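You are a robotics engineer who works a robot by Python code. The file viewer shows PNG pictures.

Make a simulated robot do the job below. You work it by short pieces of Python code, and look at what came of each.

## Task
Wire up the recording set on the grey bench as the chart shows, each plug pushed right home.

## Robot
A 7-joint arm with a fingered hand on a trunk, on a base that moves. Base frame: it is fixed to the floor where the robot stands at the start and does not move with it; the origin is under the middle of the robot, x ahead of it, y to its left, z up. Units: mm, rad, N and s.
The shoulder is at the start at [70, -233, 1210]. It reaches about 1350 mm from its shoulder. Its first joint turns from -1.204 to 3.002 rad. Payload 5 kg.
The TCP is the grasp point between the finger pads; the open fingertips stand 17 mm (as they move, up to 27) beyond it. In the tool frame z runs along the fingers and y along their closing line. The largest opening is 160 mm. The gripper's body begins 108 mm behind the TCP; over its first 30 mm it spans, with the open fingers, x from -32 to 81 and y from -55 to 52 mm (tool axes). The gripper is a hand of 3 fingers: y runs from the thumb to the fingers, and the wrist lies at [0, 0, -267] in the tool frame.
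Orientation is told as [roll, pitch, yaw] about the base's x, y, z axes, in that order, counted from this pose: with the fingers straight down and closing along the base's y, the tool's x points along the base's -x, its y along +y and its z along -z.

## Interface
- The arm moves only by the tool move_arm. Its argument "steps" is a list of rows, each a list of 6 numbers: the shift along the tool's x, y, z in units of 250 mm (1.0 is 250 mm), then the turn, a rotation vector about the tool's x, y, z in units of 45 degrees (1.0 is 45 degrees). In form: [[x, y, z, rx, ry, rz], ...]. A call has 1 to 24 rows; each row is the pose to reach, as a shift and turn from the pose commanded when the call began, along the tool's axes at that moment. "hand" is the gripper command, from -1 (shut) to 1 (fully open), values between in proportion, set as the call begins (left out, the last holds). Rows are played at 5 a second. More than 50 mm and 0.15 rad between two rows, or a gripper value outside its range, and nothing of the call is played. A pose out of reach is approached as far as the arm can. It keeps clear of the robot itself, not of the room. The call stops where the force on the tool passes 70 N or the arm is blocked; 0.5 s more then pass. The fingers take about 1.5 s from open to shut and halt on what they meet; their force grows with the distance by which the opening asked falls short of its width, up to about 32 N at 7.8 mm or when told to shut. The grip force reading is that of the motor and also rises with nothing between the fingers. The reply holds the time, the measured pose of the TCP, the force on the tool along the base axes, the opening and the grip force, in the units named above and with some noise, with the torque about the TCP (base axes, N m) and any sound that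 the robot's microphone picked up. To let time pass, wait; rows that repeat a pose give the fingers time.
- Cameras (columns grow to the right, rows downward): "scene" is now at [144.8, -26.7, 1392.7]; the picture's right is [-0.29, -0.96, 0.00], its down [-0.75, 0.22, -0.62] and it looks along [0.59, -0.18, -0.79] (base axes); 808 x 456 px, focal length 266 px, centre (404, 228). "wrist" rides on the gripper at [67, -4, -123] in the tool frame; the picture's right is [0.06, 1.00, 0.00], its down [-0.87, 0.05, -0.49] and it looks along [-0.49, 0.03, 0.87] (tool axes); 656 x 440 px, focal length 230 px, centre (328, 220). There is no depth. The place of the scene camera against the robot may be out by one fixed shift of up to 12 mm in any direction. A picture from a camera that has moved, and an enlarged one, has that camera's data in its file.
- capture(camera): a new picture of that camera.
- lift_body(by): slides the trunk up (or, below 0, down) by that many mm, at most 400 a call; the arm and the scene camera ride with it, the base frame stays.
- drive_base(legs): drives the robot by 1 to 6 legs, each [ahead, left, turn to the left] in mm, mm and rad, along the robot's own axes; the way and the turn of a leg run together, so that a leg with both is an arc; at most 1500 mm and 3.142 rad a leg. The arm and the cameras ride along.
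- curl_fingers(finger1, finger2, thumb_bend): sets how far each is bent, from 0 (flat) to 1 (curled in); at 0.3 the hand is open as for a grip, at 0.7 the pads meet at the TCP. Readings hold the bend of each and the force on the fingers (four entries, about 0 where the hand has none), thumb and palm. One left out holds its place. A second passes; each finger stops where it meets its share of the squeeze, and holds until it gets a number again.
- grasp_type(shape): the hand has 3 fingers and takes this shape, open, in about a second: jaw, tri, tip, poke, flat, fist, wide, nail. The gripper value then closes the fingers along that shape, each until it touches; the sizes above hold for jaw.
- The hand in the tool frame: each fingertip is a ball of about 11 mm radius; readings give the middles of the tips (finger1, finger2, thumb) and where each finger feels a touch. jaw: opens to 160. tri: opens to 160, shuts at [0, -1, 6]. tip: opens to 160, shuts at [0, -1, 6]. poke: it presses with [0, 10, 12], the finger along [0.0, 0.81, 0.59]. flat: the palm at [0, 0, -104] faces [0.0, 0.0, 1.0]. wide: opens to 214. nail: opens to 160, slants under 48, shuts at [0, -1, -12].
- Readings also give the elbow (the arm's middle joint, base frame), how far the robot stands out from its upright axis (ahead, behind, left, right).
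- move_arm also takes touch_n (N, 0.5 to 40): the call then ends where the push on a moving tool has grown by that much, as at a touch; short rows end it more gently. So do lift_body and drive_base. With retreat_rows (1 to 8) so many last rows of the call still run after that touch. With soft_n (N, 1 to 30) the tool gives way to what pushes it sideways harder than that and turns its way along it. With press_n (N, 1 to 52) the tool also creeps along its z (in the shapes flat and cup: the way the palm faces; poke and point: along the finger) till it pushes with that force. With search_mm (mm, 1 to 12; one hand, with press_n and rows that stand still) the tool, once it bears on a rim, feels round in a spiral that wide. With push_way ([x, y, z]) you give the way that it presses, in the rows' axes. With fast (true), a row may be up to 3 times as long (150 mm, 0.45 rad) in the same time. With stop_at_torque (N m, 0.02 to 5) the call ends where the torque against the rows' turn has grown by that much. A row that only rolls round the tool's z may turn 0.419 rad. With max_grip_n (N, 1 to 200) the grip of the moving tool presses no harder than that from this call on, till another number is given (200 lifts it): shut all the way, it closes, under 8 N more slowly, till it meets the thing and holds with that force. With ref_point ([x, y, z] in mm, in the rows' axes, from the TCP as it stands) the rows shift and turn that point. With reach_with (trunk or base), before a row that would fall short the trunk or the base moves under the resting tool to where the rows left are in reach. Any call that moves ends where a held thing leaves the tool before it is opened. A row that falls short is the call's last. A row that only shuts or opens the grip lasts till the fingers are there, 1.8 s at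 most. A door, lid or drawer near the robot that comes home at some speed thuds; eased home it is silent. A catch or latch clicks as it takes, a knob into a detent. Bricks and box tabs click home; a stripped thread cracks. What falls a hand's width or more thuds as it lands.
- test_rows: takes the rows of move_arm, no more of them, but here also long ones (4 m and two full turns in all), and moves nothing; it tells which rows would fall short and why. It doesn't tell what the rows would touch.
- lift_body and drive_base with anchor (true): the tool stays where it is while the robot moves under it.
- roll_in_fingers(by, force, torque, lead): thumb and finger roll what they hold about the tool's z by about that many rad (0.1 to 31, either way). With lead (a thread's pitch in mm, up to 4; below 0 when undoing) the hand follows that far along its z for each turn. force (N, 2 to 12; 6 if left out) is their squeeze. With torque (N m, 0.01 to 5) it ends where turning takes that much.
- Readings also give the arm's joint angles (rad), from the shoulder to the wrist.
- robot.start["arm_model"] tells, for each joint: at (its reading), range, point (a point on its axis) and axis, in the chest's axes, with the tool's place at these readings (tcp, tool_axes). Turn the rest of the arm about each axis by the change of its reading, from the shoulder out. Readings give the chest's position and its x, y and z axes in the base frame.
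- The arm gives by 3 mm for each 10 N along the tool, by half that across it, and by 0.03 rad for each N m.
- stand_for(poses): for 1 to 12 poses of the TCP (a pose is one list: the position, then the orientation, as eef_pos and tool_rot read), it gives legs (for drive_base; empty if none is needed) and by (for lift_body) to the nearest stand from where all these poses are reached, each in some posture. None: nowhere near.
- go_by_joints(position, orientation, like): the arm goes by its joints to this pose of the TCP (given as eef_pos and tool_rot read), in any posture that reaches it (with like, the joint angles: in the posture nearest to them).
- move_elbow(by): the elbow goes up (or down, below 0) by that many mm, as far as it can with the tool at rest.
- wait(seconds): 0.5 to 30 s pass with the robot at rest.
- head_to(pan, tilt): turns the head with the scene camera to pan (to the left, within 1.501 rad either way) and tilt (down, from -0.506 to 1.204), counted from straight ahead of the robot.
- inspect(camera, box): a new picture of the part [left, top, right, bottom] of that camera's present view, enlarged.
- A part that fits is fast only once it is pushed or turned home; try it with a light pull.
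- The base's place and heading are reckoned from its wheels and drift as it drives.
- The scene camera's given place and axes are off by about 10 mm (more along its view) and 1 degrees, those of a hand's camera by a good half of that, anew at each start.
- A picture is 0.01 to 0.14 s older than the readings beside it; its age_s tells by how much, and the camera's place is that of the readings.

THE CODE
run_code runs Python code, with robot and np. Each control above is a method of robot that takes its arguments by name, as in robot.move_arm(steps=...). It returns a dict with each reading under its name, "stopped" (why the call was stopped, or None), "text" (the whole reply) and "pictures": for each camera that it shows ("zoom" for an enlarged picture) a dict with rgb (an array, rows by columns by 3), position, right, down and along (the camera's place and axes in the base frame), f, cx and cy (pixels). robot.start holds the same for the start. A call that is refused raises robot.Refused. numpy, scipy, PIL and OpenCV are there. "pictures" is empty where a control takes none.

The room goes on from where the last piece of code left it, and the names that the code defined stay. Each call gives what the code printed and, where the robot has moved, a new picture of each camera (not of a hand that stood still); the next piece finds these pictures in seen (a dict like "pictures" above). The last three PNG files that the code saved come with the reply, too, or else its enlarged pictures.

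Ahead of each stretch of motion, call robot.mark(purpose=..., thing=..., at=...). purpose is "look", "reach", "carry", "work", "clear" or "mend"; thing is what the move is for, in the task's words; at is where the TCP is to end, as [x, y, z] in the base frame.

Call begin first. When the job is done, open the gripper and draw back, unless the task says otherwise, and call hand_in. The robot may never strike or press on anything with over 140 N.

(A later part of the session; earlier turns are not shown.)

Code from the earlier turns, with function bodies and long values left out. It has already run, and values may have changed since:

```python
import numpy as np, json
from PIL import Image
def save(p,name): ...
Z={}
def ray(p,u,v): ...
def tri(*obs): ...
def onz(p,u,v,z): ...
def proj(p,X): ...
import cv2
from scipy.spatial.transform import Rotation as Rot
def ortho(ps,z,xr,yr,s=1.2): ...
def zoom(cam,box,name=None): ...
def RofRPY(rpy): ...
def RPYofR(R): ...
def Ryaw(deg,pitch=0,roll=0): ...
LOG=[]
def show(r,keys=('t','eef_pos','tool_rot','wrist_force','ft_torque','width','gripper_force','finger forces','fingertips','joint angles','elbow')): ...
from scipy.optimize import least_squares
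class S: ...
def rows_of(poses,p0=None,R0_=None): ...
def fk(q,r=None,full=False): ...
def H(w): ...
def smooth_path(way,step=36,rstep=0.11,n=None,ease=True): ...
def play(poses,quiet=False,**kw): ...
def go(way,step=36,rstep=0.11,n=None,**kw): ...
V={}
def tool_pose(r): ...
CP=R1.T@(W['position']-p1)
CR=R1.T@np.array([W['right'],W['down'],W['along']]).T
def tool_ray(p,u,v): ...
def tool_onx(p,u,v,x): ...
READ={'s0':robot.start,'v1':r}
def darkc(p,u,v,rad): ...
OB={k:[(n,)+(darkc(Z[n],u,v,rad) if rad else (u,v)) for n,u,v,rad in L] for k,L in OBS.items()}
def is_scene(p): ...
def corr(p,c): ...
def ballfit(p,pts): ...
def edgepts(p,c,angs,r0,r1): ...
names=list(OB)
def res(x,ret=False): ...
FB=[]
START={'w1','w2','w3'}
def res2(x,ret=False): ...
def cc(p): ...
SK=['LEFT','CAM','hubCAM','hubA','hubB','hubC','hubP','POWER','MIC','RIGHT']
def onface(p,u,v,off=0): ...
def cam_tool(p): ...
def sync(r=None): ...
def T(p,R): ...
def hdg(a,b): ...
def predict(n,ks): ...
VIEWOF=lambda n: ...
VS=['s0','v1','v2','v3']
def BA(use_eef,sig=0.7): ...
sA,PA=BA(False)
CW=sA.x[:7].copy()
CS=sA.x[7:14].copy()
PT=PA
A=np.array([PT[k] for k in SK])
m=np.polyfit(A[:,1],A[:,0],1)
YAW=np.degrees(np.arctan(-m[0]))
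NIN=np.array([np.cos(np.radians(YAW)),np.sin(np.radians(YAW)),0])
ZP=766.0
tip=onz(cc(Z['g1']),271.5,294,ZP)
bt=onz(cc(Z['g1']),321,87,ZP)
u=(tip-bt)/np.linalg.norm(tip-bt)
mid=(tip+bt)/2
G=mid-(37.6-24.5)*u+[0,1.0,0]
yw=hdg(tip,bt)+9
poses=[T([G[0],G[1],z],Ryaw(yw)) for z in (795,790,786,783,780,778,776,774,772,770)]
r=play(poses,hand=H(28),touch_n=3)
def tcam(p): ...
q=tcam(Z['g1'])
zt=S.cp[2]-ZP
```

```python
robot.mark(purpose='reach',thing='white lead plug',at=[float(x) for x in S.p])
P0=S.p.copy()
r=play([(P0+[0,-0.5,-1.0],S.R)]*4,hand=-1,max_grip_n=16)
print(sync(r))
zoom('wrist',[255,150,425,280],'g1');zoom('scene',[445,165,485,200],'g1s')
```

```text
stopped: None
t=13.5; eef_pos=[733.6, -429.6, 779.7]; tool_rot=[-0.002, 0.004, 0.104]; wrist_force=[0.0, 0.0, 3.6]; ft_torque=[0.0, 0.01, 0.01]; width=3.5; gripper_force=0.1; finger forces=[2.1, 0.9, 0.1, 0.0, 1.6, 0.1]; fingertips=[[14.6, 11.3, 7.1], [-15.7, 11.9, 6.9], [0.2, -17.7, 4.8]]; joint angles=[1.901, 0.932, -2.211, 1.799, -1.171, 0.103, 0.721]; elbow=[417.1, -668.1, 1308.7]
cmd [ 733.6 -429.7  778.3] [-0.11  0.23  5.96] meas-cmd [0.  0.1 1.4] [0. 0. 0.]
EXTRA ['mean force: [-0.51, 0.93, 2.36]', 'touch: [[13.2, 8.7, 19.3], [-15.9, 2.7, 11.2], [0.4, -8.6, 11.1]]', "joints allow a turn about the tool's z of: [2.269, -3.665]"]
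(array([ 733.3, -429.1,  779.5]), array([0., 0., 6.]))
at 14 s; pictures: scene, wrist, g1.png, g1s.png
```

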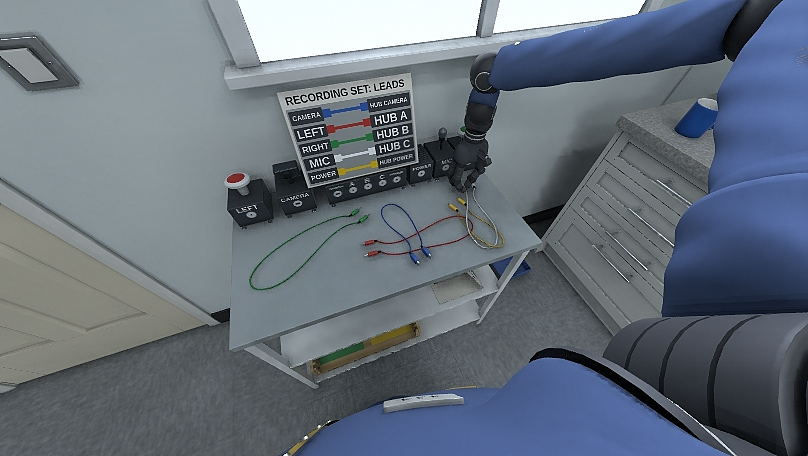

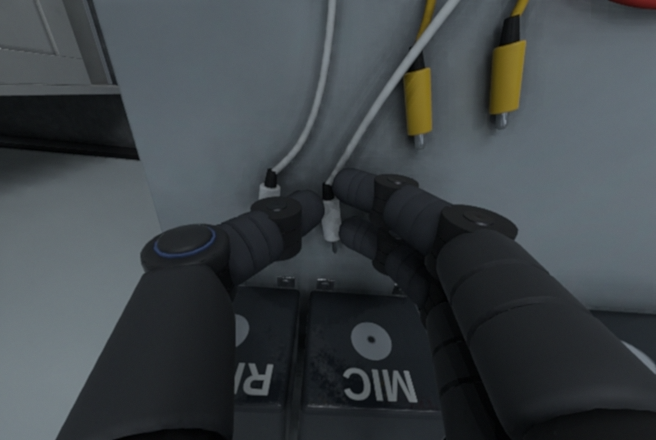

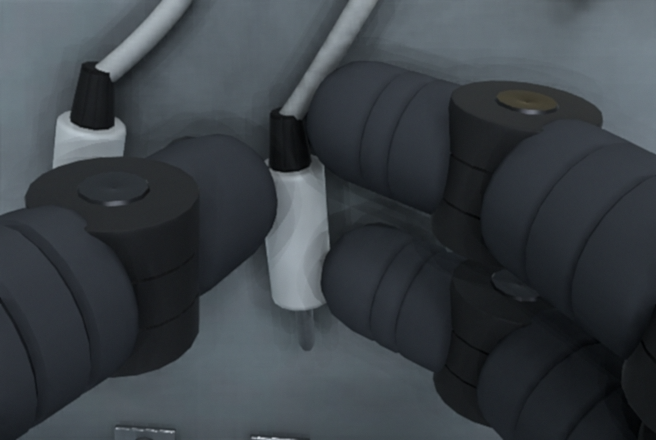

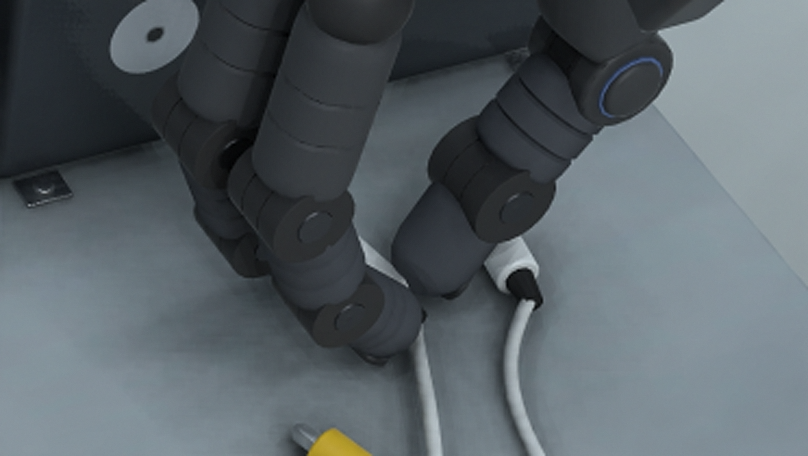

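```python
r=robot.wait(seconds=0.6);LOG.append(r);print(r['text'])
```

```text
t: 14.4
eef_pos: [733.7, -429.9, 778.8]
tool_rot: [-0.004, 0.004, 0.104]
wrist_force: [1.0, -0.1, 2.5]
mean force: [0.17, 0.17, 2.74]
ft_torque: [-0.01, -0.01, 0.07]
width: 4.7
gripper_force: 4.7
shape: jaw
bend: [0.71, 0.69, 0.67]
finger forces: [0.2, 2.7, 0.0, 0.1, 4.5, 0.0]
fingertips: [[14.7, 7.5, 6.0], [-14.5, 11.7, 5.5], [-0.7, -16.9, 4.8]]
touch: [-, [-16.3, 3.9, 10.3], [1.4, -9.5, 9.6]]
joint angles: [1.901, 0.932, -2.211, 1.799, -1.171, 0.101, 0.719]
elbow: [417.1, -668.1, 1308.7]
trunk travel left (down, up): [-602.0, 338.0]
robot x, y, heading: [-0.4, 1.5, -0.003]
stands out: [797.0, 280.0, 280.0, 772.0]
chest position: [4.9, -5.9, 1211.3]
chest axes: [[1.0, 0.0, -0.004], [0.0, 1.0, 0.0049], [0.004, -0.0049, 1.0]]
head pan, tilt: [-0.29, 0.899]
at 14 s; pictures: scene, wrist
```

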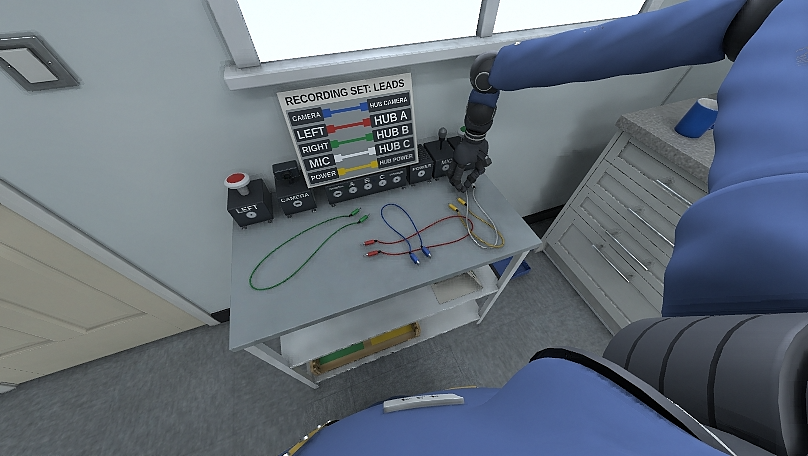

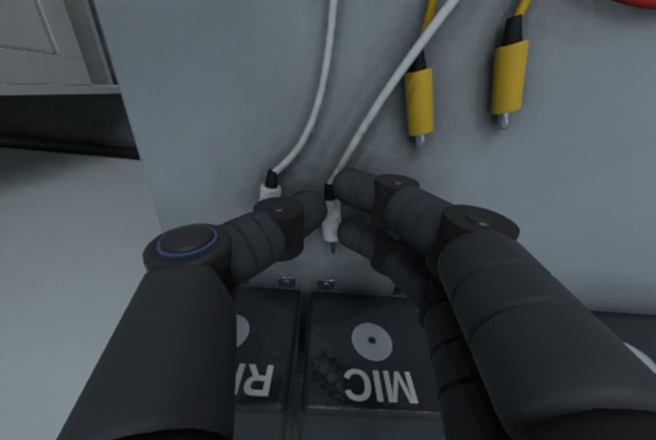

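```python
S.last=r
zoom('wrist',[290,165,385,265],'g1');zoom('scene',[452,170,480,196],'g1s')
q=tcam(Z['g1'])
im=Z['g1']['rgb'].copy()
for t,rad in zip(r['fingertips'],(11,11,12)):
    uv=proj(q,t);zz=(np.array(t)-q['position'])@q['along'];cv2.circle(im,tuple(int(x) for x in uv),int(rad*q['f']/zz),(255,255,0),1)
for t in r['touch']:
    print(t)
    try: cv2.circle(im,tuple(int(x) for x in proj(q,t)),4,(255,0,0),-1)
    except Exception as e: pass
Image.fromarray(im).save('o1.png')
```

```text
None
[-16.3, 3.9, 10.3]
[1.4, -9.5, 9.6]
at 14 s; pictures: g1.png, g1s.png, o1.png
```

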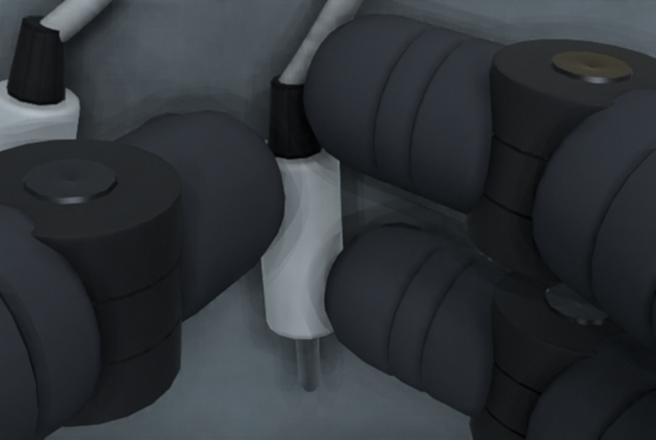

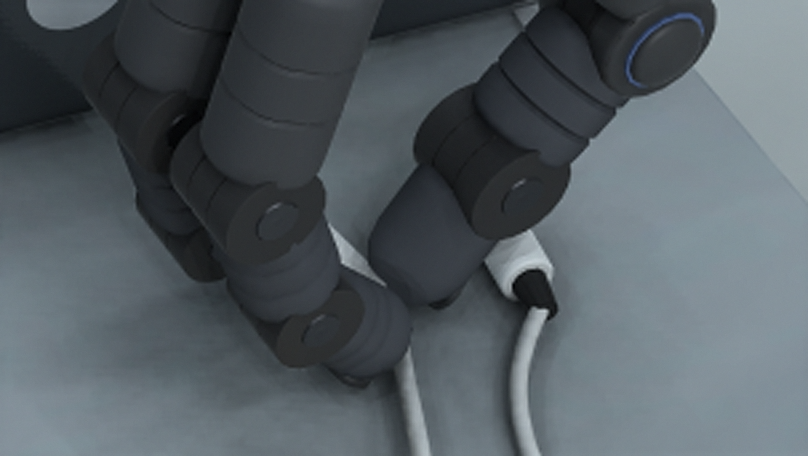

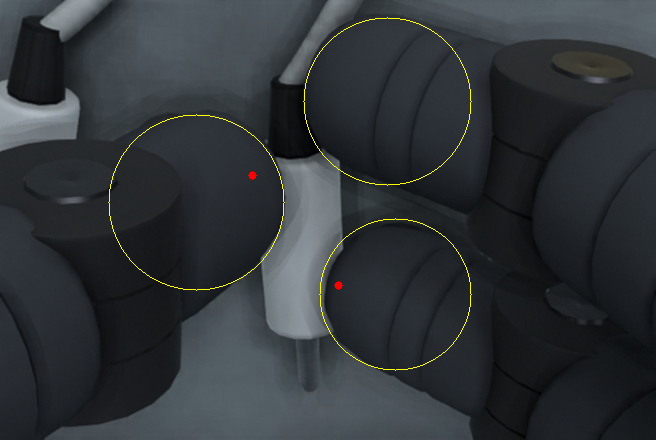

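```python
robot.mark(purpose='carry',thing='white lead plug',at=[725,-405,792])
P0=S.p.copy()
r=play([(P0+d,S.R) for d in ([0,0,3],[0,1,6],[-2,6,10],[-5,14,12],[-7,22,13],[-8,25,13],[-8,25,13],[-8,25,13])])
print(sync(r))
zoom('wrist',[290,165,385,265],'g1');zoom('scene',[445,165,480,196],'g1s')
```

```text
stopped: stopped in row 5: the held thing left the tool; the commanded pose is now the measured one
t=15.7; eef_pos=[729.0, -423.8, 787.2]; tool_rot=[-0.002, 0.004, 0.104]; wrist_force=[0.5, -0.9, 2.3]; ft_torque=[0.03, -0.01, 0.01]; width=0.1; gripper_force=3.3; finger forces=[0.1, 0.1, 0.0, 0.0, 1.7, 0.0]; fingertips=[[14.4, 4.5, 5.9], [-15.4, 7.4, 6.0], [-0.8, -11.3, 4.6]]; joint angles=[1.908, 0.934, -2.197, 1.815, -1.189, 0.103, 0.735]; elbow=[414.5, -666.8, 1308.3]
cmd [ 729.  -423.8  787.2] [-0.11  0.23  5.96] meas-cmd [0. 0. 0.] [0. 0. 0.]
EXTRA ['touch: [-, -, [1.8, -10.0, 16.8]]', "joints allow a turn about the tool's z of: [2.269, -3.665]", 'stopped in row 5: the held thing left the tool; the commanded pose is now the measured one']
(array([ 729.1, -423.9,  787.2]), array([-0.13,  0.24,  5.99]))
at 16 s; pictures: scene, wrist, g1.png, g1s.png
```

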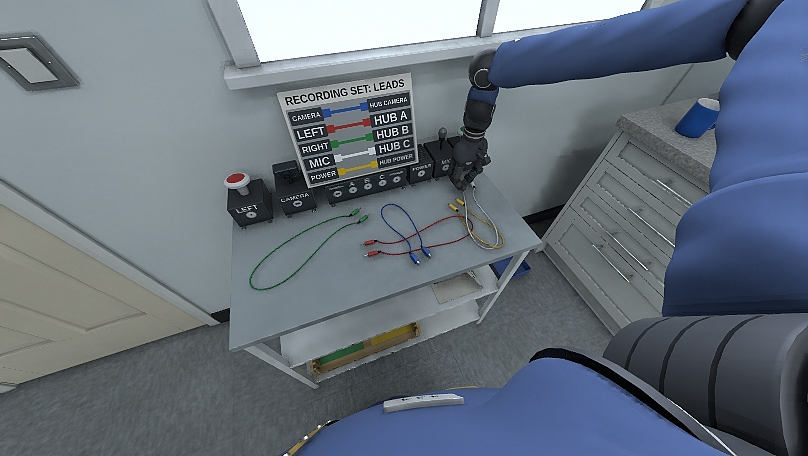

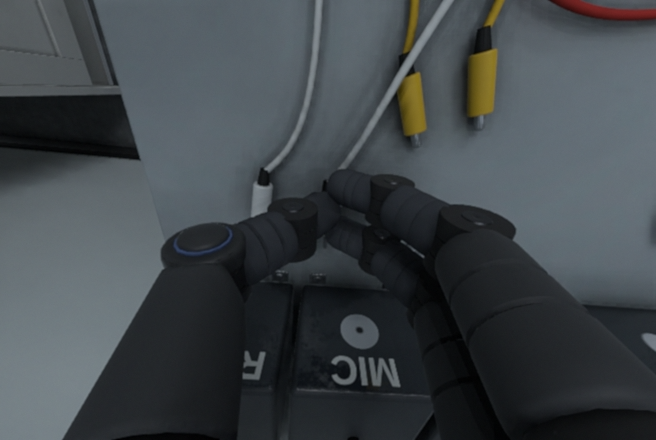

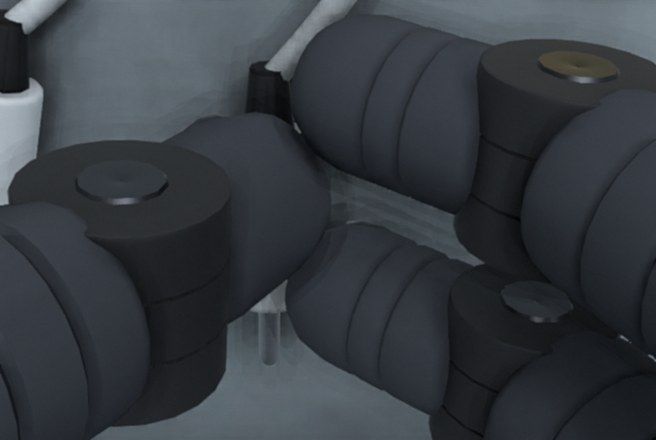

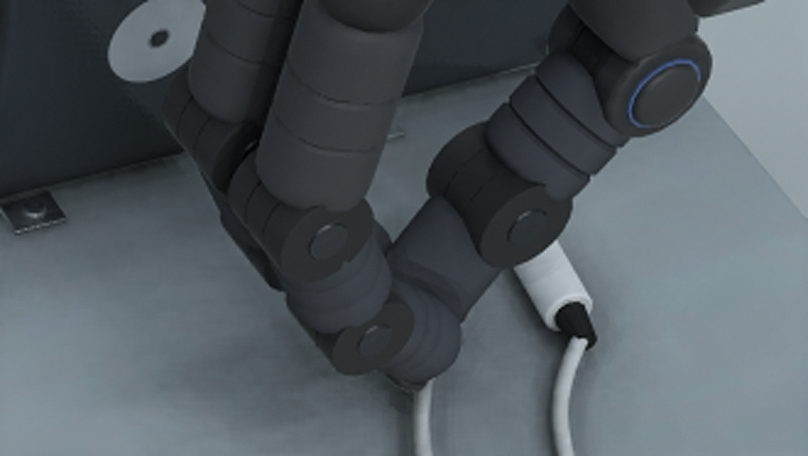

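```python
robot.mark(purpose='mend',thing='white lead plug',at=[731,-414,812])
r=go([([731,-416,812],Ryaw(6))],step=14,hand=H(30),max_grip_n=200)
r=robot.grasp_type(shape='nail');LOG.append(r);S.last=r
print(sync())
zoom('wrist',[235,130,425,280],'g1')
```

```text
stopped: None
t=17.5; eef_pos=[731.2, -415.9, 812.8]; tool_rot=[-0.004, 0.003, 0.104]; wrist_force=[0.0, 0.3, 0.2]; ft_torque=[-0.03, 0.01, 0.0]; width=28.8; gripper_force=0.0; finger forces=[0.0, 0.0, 0.0, 0.0, 0.1, 0.1]; fingertips=[[15.0, 24.6, 7.0], [-15.7, 25.2, 7.1], [0.0, -26.4, 5.4]]; joint angles=[1.932, 0.93, -2.176, 1.826, -1.222, 0.122, 0.749]; elbow=[415.6, -665.1, 1317.5]
cmd [ 731. -416.  812.] [0. 0. 6.] meas-cmd [0.2 0.1 0.8] [-0.25  0.15 -0.04]
EXTRA ["joints allow a turn about the tool's z of: [2.269, -3.84]"]
(array([ 731.4, -415.2,  810.1]), array([-0.09,  0.12,  6.04]))
at 18 s; pictures: scene, wrist, g1.png
```

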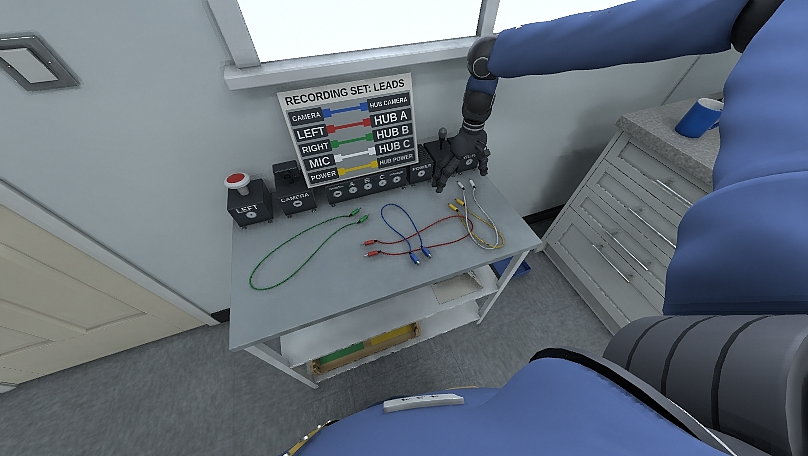

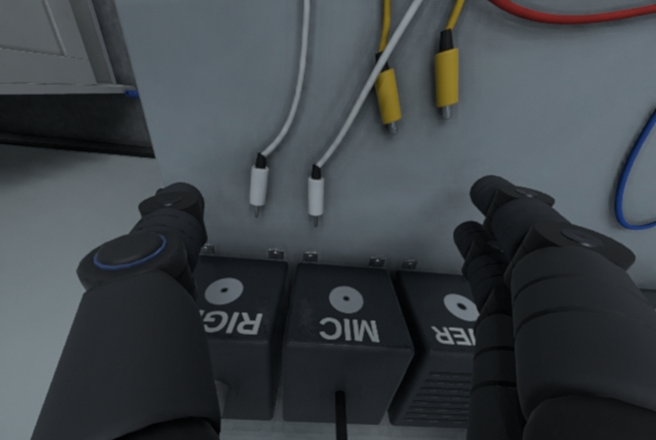

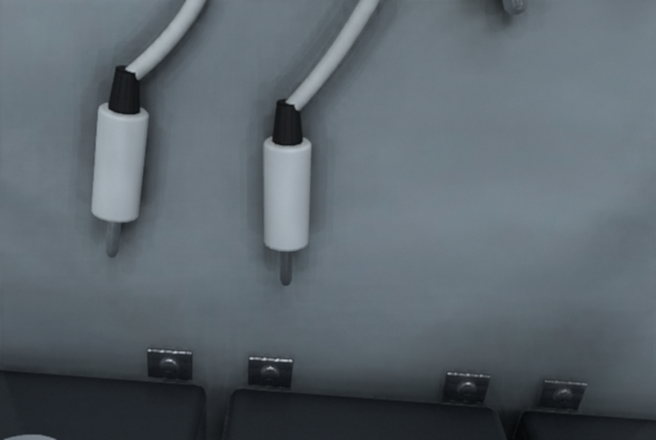

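```python
zoom('wrist',[195,265,485,335],'g2')
for k in ['MIC','RIGHT','POWER']:
    pr=proj(cc(Z['g2']),PT[k]);ob=darkc(Z['g2'],*pr,9);print(k,pr.round(1),ob,(onface(cc(Z['g2']),*ob)-PT[k]).round(1))
for k,uv in dict(fM2=(269,374),fR1=(170,366),fM1=(467,391),fP2=(563,397)).items(): print(k,(onz(cc(Z['g1']),*uv,PT[k][2])-PT[k]).round(1))
def plug(p,tip,bt,z=None):
    z=ZP if z is None else z
    a=onz(cc(p),*tip,z);b=onz(cc(p),*bt,z);print('tip',a,'boot',b,'len',np.linalg.norm(a-b).round(1),'hdg',hdg(a,b).round(1));return a,b
w1=plug(Z['g1'],(286,286),(288,104));w2=plug(Z['g1'],(111,257),(126,70))
```

```text
MIC [339.2 218.8] (np.float64(342.2), np.float64(216.8)) [ 0.1  1.2 -1.1]
RIGHT [ 62.8 200.1] (np.float64(66.41), np.float64(197.87)) [ 0.2  0.7 -1.2]
POWER [600.1 236.9] (np.float64(603.04), np.float64(234.51)) [-0.2  1.6 -1. ]
fM2 [-0.7  0.6  0. ]
fR1 [-0.6  1.   0. ]
fM1 [-0.1  1.4 -0. ]
fP2 [-0.8  1.8 -0. ]
tip [ 768.6 -424.1  766. ] boot [ 717.4 -430.6  766. ] len 51.6 hdg 7.2
tip [ 767.  -472.3  766. ] boot [ 715.5 -469.3  766. ] len 51.6 hdg -3.3
at 18 s; pictures: g2.png
```

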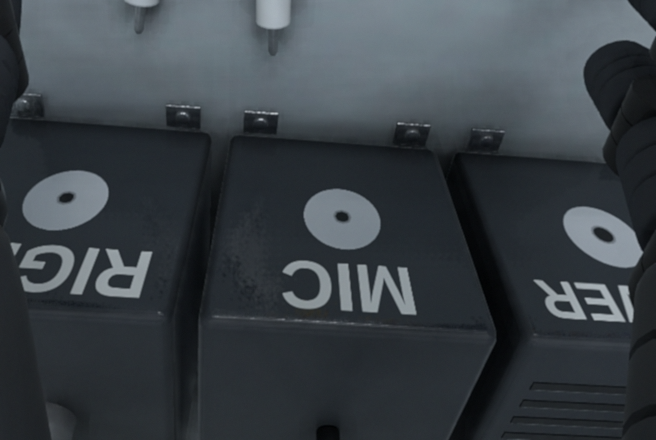

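```python
robot.mark(purpose='reach',thing='white lead plug',at=[733,-429,765])
yw=13
Gs=np.array([733.2,-414.3])
r=play([T([*(S.cp[:2]+(Gs-S.cp[:2])*s),z],Ryaw(6+7*s)) for s,z in ((.2,810),(.4,809),(.6,808),(.8,806),(1,803),(1,798),(1,793))],hand=H(51))
print(sync(r))
zoom('wrist',[235,130,425,280],'g1');zoom('scene',[440,160,490,200],'g1s')
```

```text
stopped: None
t=20.3; eef_pos=[734.3, -415.4, 796.2]; tool_rot=[0.0, -0.006, 0.224]; wrist_force=[0.0, 0.8, 0.0]; ft_torque=[-0.01, 0.01, 0.03]; width=57.7; gripper_force=7.3; finger forces=[0.0, 0.0, 0.0, 0.0, 0.1, 0.0]; fingertips=[[14.9, 35.7, -9.0], [-15.0, 36.0, -8.7], [0.5, -43.0, -1.8]]; joint angles=[1.918, 0.925, -2.199, 1.822, -1.182, 0.105, 0.63]; elbow=[416.0, -662.5, 1313.7]
cmd [ 732.8 -415.1  794.9] [ 0.07 -0.13 12.96] meas-cmd [ 1.5 -0.3  1.3] [-0.02 -0.22 -0.13]
EXTRA ["joints allow a turn about the tool's z of: [2.443, -3.665]"]
(array([ 732.2, -414.1,  794.6]), array([-0.04, -0.53, 12.93]))
at 20 s; pictures: scene, wrist, g1.png, g1s.png
```

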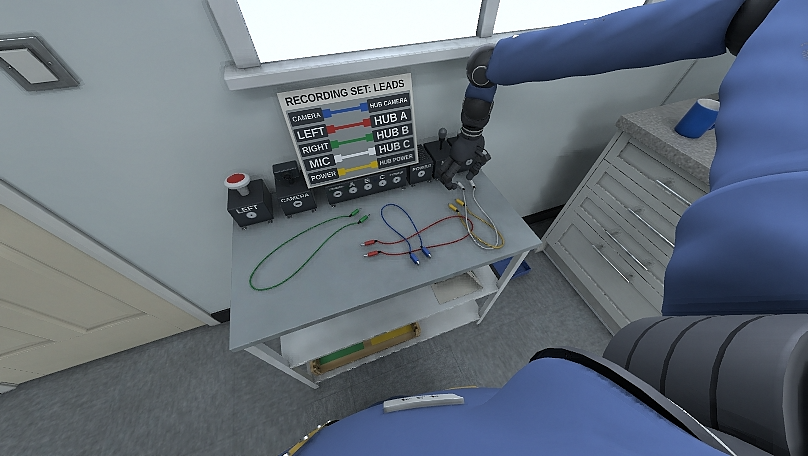

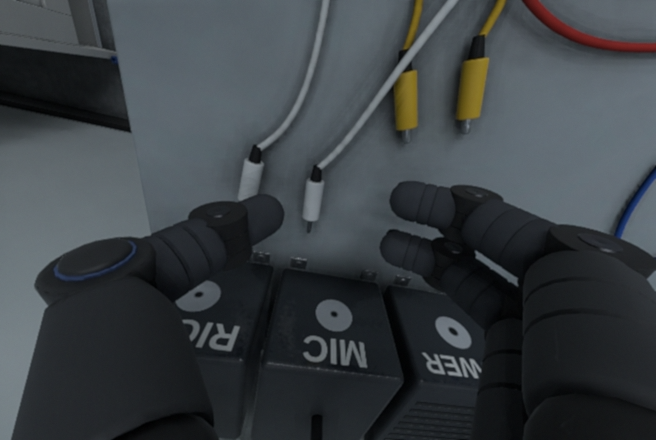

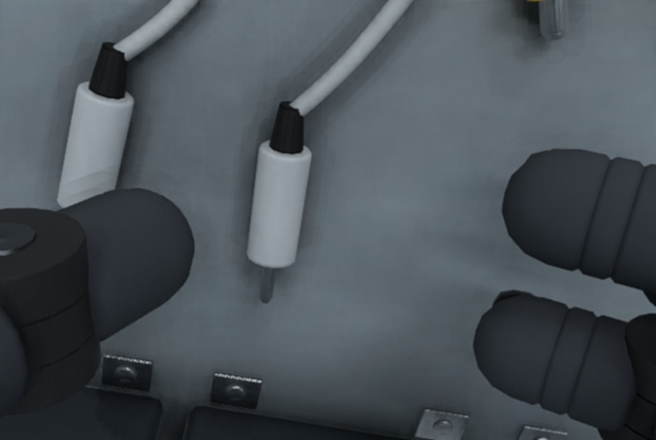

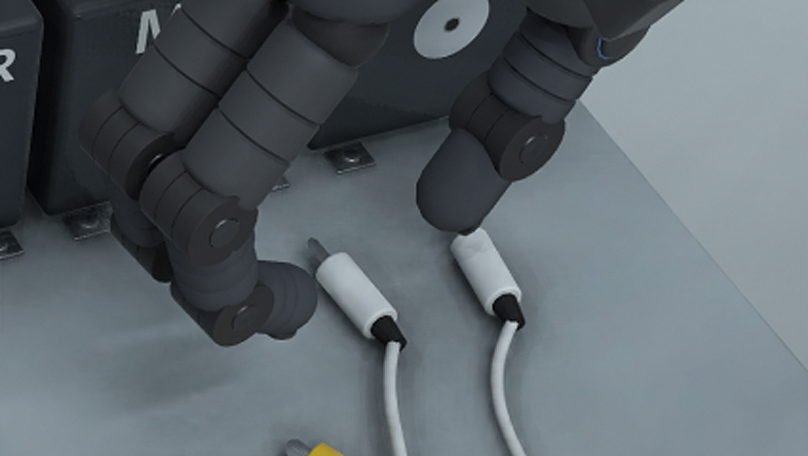

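```python
r=robot.wait(seconds=0.5);LOG.append(r);S.last=r;show(r);print(r['bend'],r['chest position'],r['trunk travel left (down, up)'])
print(sync())
zoom('wrist',[195,150,485,300],'g1');zoom('scene',[440,160,490,200],'g1s')
```

```text
stopped: None
t=20.9; eef_pos=[734.3, -415.4, 796.2]; tool_rot=[0.0, -0.006, 0.224]; wrist_force=[-0.9, 1.3, -0.5]; ft_torque=[0.03, -0.02, 0.01]; width=51.7; gripper_force=0.1; finger forces=[0.1, 0.0, 0.0, 0.0, 0.0, 0.0]; fingertips=[[14.8, 32.5, -10.2], [-15.6, 33.1, -10.4], [0.1, -34.3, -7.6]]; joint angles=[1.918, 0.925, -2.199, 1.822, -1.182, 0.105, 0.63]; elbow=[416.0, -662.5, 1313.7]
[0.63, 0.62, 0.5] [5.5, -7.2, 1211.7] [-602.0, 338.0]
(array([ 732.3, -414.1,  794.6]), array([-0.05, -0.53, 12.92]))
at 21 s; pictures: scene, wrist, g1.png, g1s.png
```

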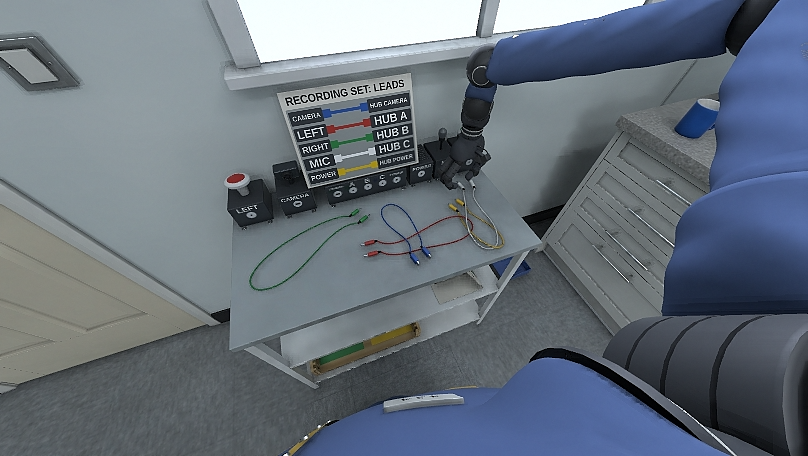

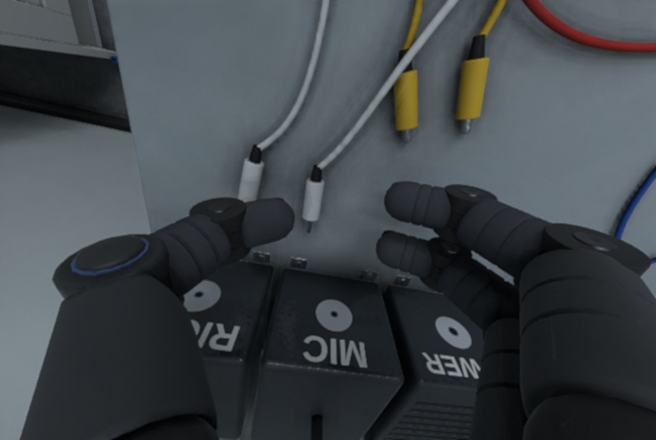

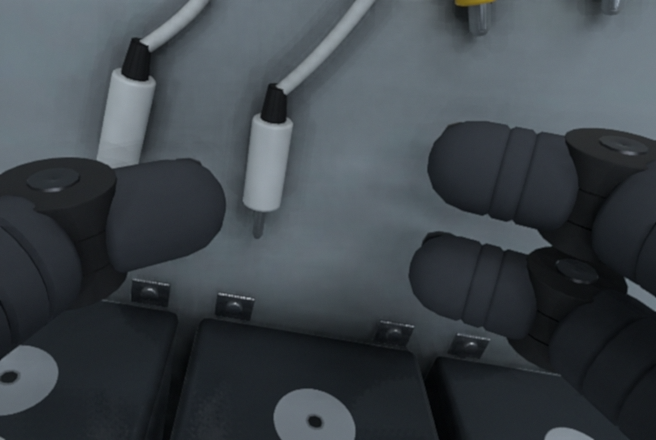

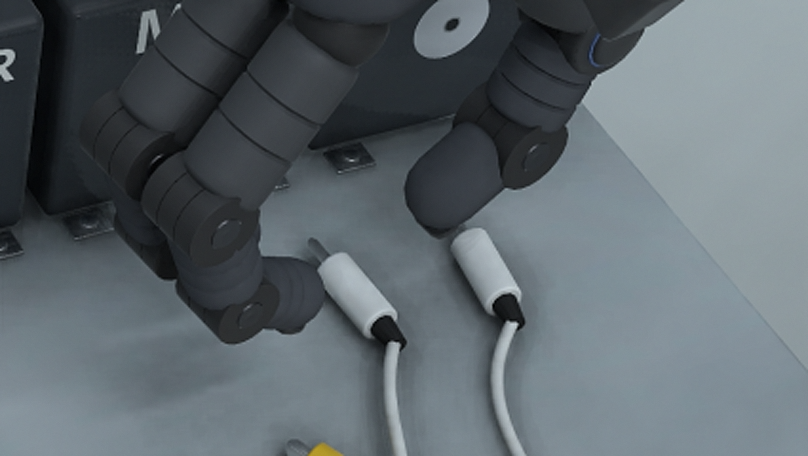

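```python
q=tcam(Z['g1'])
print('thumb joint',tool_onx(Z['g1'],53,180,13), [ (o+d*(13-o[0])/d[0]).round(1) for o,d in [ray(q,53,180)]], 'f1 joint',[ (o+d*(27-o[0])/d[0]).round(1) for o,d in [ray(q,620,144)]])
for k,uv in dict(MIC=(315,421),RIGHT=(9,377)).items():
    ob=darkc(Z['g1'],*uv,11);print(k,(onface(cc(Z['g1']),*ob)-PT[k]).round(1))
for k,uv in dict(fM2=(234,308),fR1=(150,294),fM1=(394,335),fP2=(471,348)).items(): print(k,(onz(cc(Z['g1']),*uv,PT[k][2])-PT[k]).round(1))
w1=plug(Z['g1'],(257,238),(276,87));w2b=onz(cc(Z['g1']),141,42,ZP);print(w2b)
def grip_pose(pl,sC=24.0,theta=7,side=0.0,pin=13.5,L=51):
    a,b=pl;u=(a-b)/np.linalg.norm(a-b);n=np.array([-u[1],u[0],0]);tipp=(a+b)/2+u*L/2
    return tipp-(pin+sC)*u+side*n,hdg(a,b)+theta
G,yw=grip_pose(w1,side=16.5);print(G,yw)
robot.mark(purpose='reach',thing='white lead plug',at=[float(G[0]),float(G[1]),765])
poses=[T([G[0],G[1],z],Ryaw(yw)) for z in (788,782,776,772,769,767,765,763,761)]
r=play(poses,touch_n=2)
print(sync(r))
zoom('wrist',[235,150,445,290],'g1');zoom('scene',[440,160,490,200],'g1s')
```

```text
thumb joint [ 13.  -55.1 -21.3] [array([ 13. , -56.1, -22. ])] f1 joint [array([ 27. ,  56.3, -22.1])]
MIC [ 0.1  1.7 -1.2]
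RIGHT [ 0.2  0.4 -1.2]
fM2 [-1.4  0.9  0. ]
fR1 [-1.1  0.7  0. ]
fM1 [-1.4  1.5 -0. ]
fP2 [-1.5  2.8 -0. ]
tip [ 767.5 -424.   766. ] boot [ 716.3 -431.   766. ] len 51.7 hdg 7.8
[ 714.4 -469.4  766. ]
[ 727.7755368  -412.77758378  766.        ] 14.785140143296163
stopped: stopped in row 9: the force on the tool changed by as much as was asked; the commanded pose now lies on the row's line, as far along as the tool got
t=23.4; eef_pos=[728.7, -413.1, 764.8]; tool_rot=[0.001, 0.01, 0.258]; wrist_force=[-1.0, 1.3, 0.7]; ft_torque=[-0.03, 0.0, 0.0]; width=50.4; gripper_force=0.0; finger forces=[0.0, 0.0, 0.1, 0.1, 0.2, 0.0]; fingertips=[[15.2, 36.5, -8.7], [-15.1, 36.8, -9.1], [0.0, -36.9, -11.1]]; joint angles=[1.873, 0.915, -2.203, 1.81, -1.161, 0.087, 0.597]; elbow=[425.9, -661.2, 1301.1]
cmd [ 728.7 -413.1  764.8] [ 0.06  0.57 14.78] meas-cmd [0. 0. 0.] [0. 0. 0.]
EXTRA ["joints allow a turn about the tool's z of: [2.443, -3.665]", "stopped in row 9: the force on the tool changed by as much as was asked; the commanded pose now lies on the row's line, as far along as the tool got"]
(array([ 728.2, -413.7,  763.4]), array([1.000e-02, 5.300e-01, 1.483e+01]))
at 24 s; pictures: scene, wrist, g1.png, g1s.png
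```

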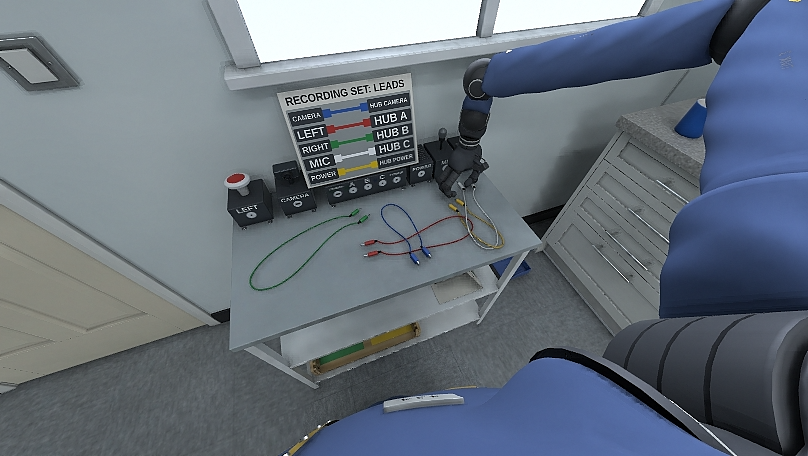

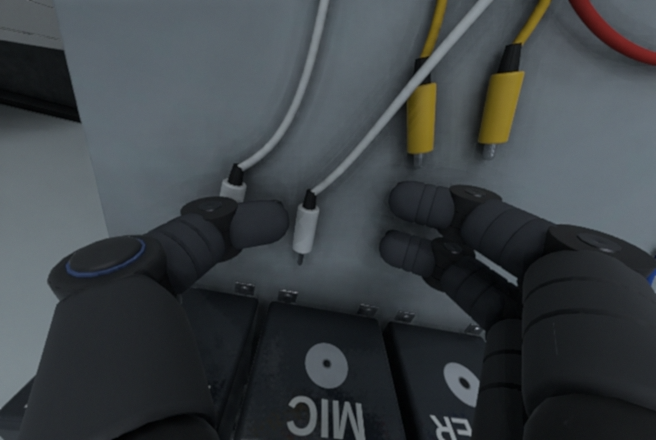

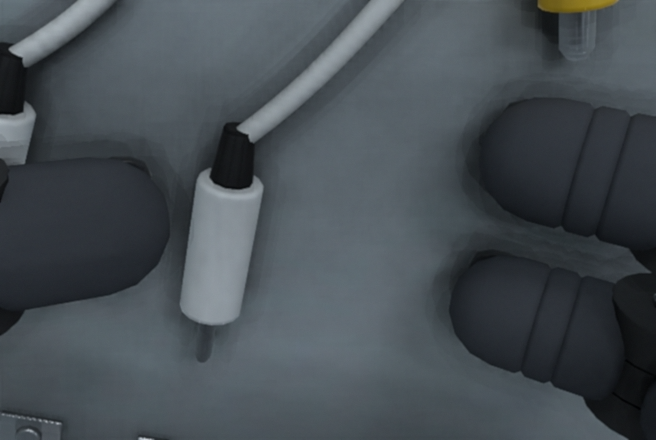

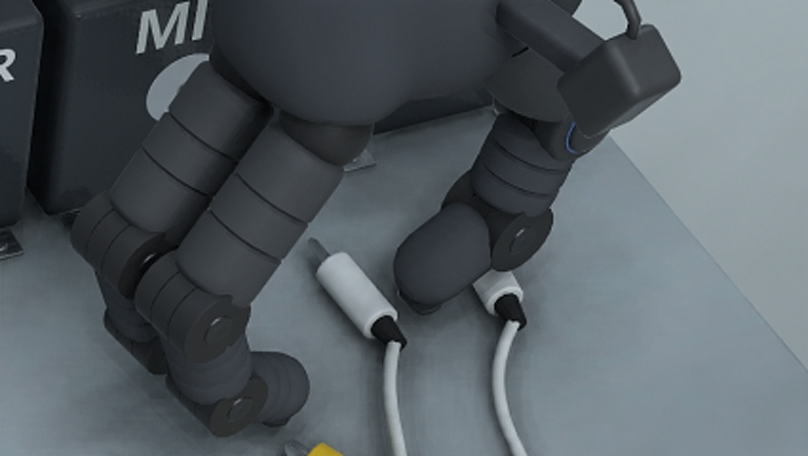

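```python
P0=S.p.copy();ty=S.R[:,1];tx=S.R[:,0];Rg=Ryaw(14.8)
robot.mark(purpose='reach',thing='white lead plug',at=[float(P0[0]),float(P0[1]+5),760])
r=play([(P0+ty*a+[0,0,b],Rg) for a,b in ((3,0),(5,-1.5),(5,-3),(5,-4),(5,-4),(5,-4))],hand=H(24))
print(sync(r))
zoom('wrist',[255,160,425,280],'g1');zoom('scene',[440,160,490,200],'g1s')
```

```text
stopped: None
t=24.9; eef_pos=[727.1, -409.2, 760.9]; tool_rot=[0.001, -0.004, 0.258]; wrist_force=[-0.8, -0.7, -0.8]; ft_torque=[0.02, -0.01, -0.01]; width=21.8; gripper_force=0.1; finger forces=[0.1, 0.0, 0.0, 0.0, 0.0, 0.1]; fingertips=[[14.7, 20.3, -12.4], [-14.8, 21.0, -11.8], [-0.1, -24.1, -12.8]]; joint angles=[1.866, 0.918, -2.199, 1.82, -1.148, 0.07, 0.606]; elbow=[426.0, -661.0, 1298.2]
cmd [ 727.4 -408.3  760.8] [ 0.   0.  14.8] meas-cmd [-0.3 -0.9  0.1] [ 0.11 -0.21 -0.02]
EXTRA ['mean force: [0.25, -0.16, 0.15]', "joints allow a turn about the tool's z of: [2.443, -3.665]"]
(array([ 726.8, -410.3,  760.5]), array([ 0.03, -0.17, 14.71]))
at 25 s; pictures: scene, wrist, g1.png, g1s.png
```

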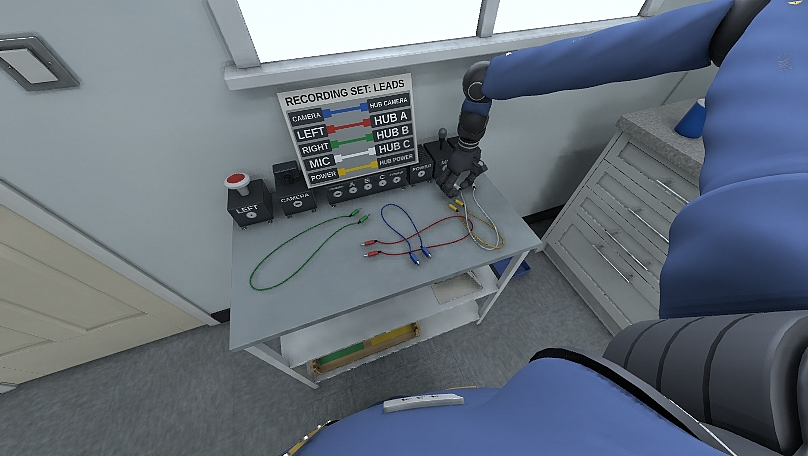

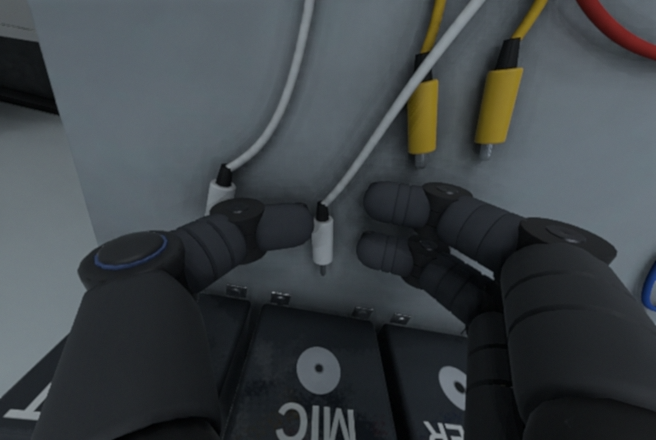

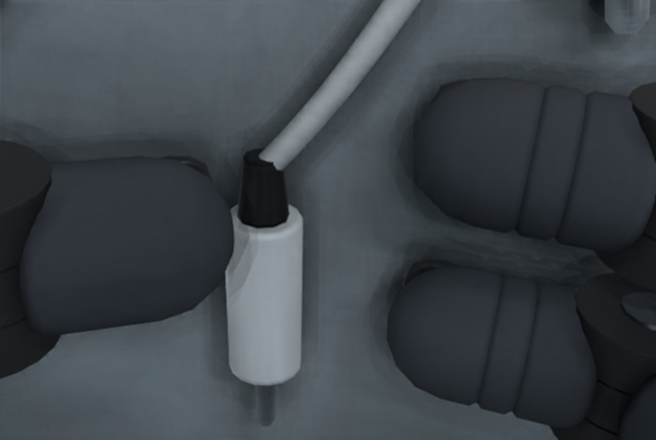

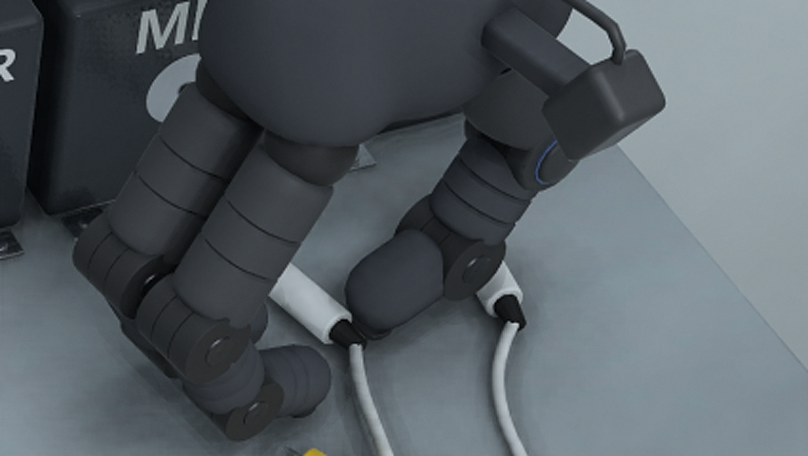

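```python
q=tcam(Z['g1']);zt=S.cp[2]-ZP
for n,uv in dict(tip=(266,426),front=(265,366),rear=(266,221),boot=(262,158)).items(): print(n,onz(q,*uv,zt))
print('dia',np.linalg.norm(onz(q,228,320,zt)-onz(q,302,320,zt)))
print(tri((cc(Z['g1']),262,158),(cc(Z['g1s']),359,341)))
```

```text
tip [-42.2  -5.7  -5.5]
front [-28.8  -6.5  -5.5]
rear [-0.7 -7.6 -5.5]
boot [ 9.8 -8.7 -5.5]
dia 12.014990636700473
(array([ 720.2, -420.7,  767.2]), [1.4, 1.4])
at 25 s; pictures: none, as the robot has not moved
```

```python
P0=S.p.copy();tx=S.R[:,0];ty=S.R[:,1];Rg=S.R.copy()
robot.mark(purpose='reach',thing='white lead plug',at=[float(P0[0]+4.5),float(P0[1]+1),759])
r=play([(P0-tx*a-ty*0.8,Rg) for a in (3,4.8,4.8,4.8,4.8)],press_n=3)
r=play([(S.p,S.R)]*7,hand=-1,max_grip_n=5,press_n=3)
print(sync(r))
zoom('wrist',[280,165,400,285],'g1');zoom('scene',[445,165,485,200],'g1s')
```

```text
stopped: None
t=26.7; eef_pos=[732.4, -407.8, 759.4]; tool_rot=[-0.001, -0.004, 0.258]; wrist_force=[-1.1, 0.6, 4.5]; ft_torque=[-0.03, 0.0, -0.01]; width=23.3; gripper_force=0.0; finger forces=[1.4, 0.5, 0.0, 0.1, 2.0, 0.1]; fingertips=[[15.2, 22.6, -11.9], [-14.7, 22.0, -12.2], [-0.1, -23.3, -13.5]]; joint angles=[1.857, 0.909, -2.196, 1.806, -1.145, 0.072, 0.602]; elbow=[431.2, -659.6, 1294.5]
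cmd [ 732.4 -407.8  759.4] [-0.06 -0.23 14.78] meas-cmd [0. 0. 0.] [0. 0. 0.]
EXTRA ['mean force: [-0.82, -0.75, 3.01]', 'touch: [[17.3, 19.4, -2.3], [-14.1, 19.6, -1.1], [0.2, -23.9, -2.3]]', "joints allow a turn about the tool's z of: [2.443, -3.665]"]
stopped: None
t=28.5; eef_pos=[732.9, -408.1, 759.8]; tool_rot=[0.001, -0.002, 0.257]; wrist_force=[-0.7, 0.4, 3.7]; ft_torque=[0.05, -0.02, 0.01]; width=4.9; gripper_force=4.8; finger forces=[1.6, 2.5, 0.1, 0.1, 4.4, 0.0]; fingertips=[[15.4, 6.8, -11.9], [-15.2, 14.6, -11.5], [0.4, -18.4, -13.0]]; joint angles=[1.857, 0.909, -2.196, 1.805, -1.145, 0.073, 0.6]; elbow=[431.2, -659.6, 1294.5]
cmd [ 732.9 -408.1  759.8] [ 0.06 -0.11 14.73] meas-cmd [0. 0. 0.] [0. 0. 0.]
EXTRA ['mean force: [0.01, 0.56, 3.68]', 'touch: [[14.7, 7.1, -2.1], [-15.3, 8.4, -7.2], [2.3, -8.9, -9.2]]', "joints allow a turn about the tool's z of: [2.443, -3.665]"]
(array([ 732.9, -407.8,  757.9]), array([ 1.00e-02, -2.90e-01,  1.47e+01]))
at 29 s; pictures: scene, wrist, g1.png, g1s.png
```

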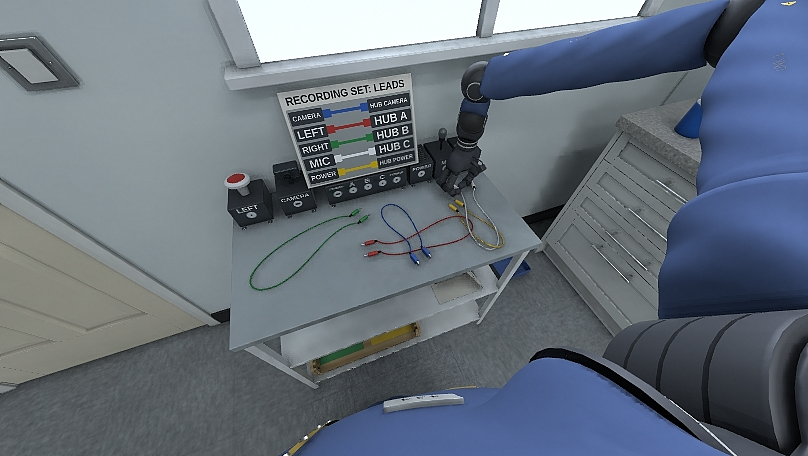

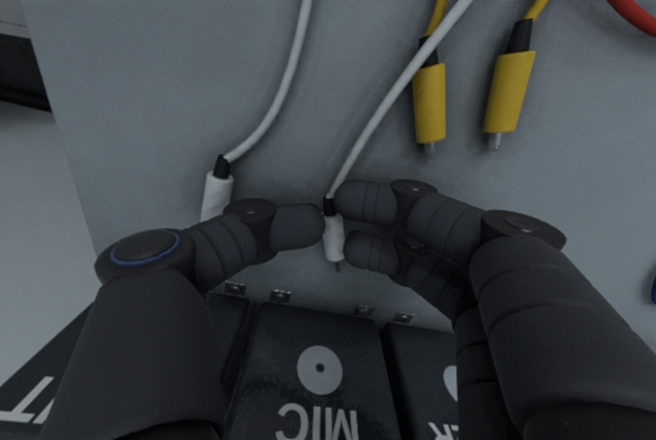

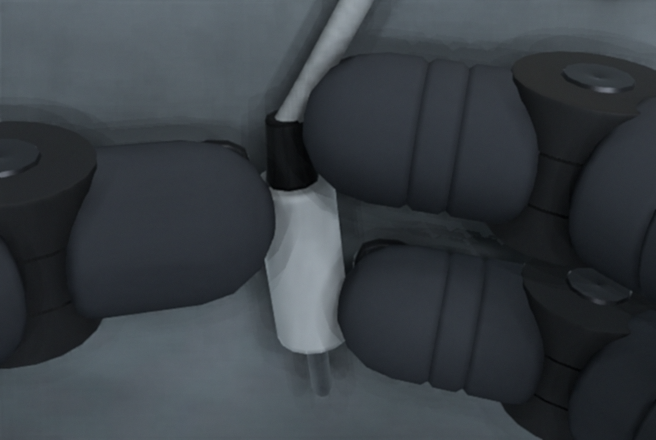

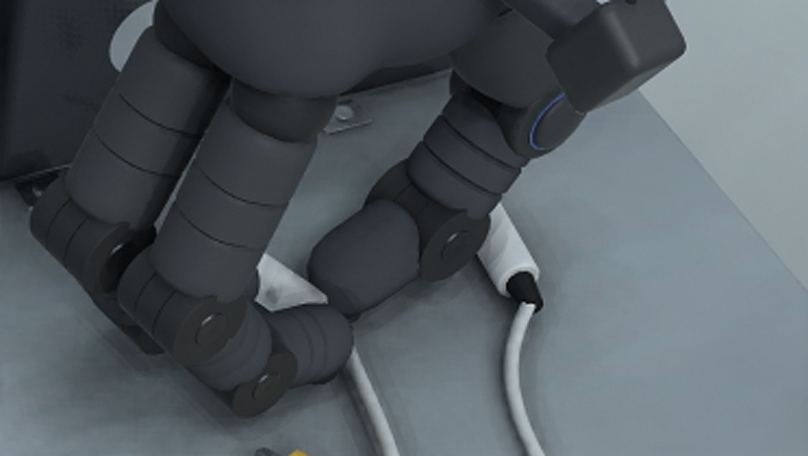

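```python
P0=S.p.copy()
robot.mark(purpose='carry',thing='white lead plug',at=[float(P0[0]),float(P0[1]),785])
r=play([(P0+[0,0,z],S.R) for z in (4,10,18,25,25)])
print(sync(r))
zoom('wrist',[280,165,400,285],'g1');zoom('scene',[445,160,485,195],'g1s')
```

```text
stopped: None
t=29.8; eef_pos=[732.0, -408.7, 783.7]; tool_rot=[0.001, -0.004, 0.258]; wrist_force=[-0.7, 0.1, -0.1]; ft_torque=[0.01, 0.01, 0.01]; width=4.6; gripper_force=5.1; finger forces=[0.1, 1.8, 0.1, 0.1, 4.6, 0.1]; fingertips=[[15.4, 6.8, -11.9], [-14.8, 13.5, -11.1], [0.2, -17.0, -13.0]]; joint angles=[1.887, 0.92, -2.18, 1.82, -1.18, 0.089, 0.606]; elbow=[425.0, -660.4, 1305.2]
cmd [ 732.9 -408.1  784.8] [ 0.06 -0.11 14.73] meas-cmd [-0.9 -0.6 -1.1] [ 0.03 -0.11  0.06]
EXTRA ['touch: [-, [-15.8, 4.8, -9.5], [2.3, -8.0, -10.1]]', "joints allow a turn about the tool's z of: [2.443, -3.665]"]
(array([ 732.6, -407.1,  782.6]), array([-0.09, -0.29, 14.7 ]))
at 30 s; pictures: scene, wrist, g1.png, g1s.png
```

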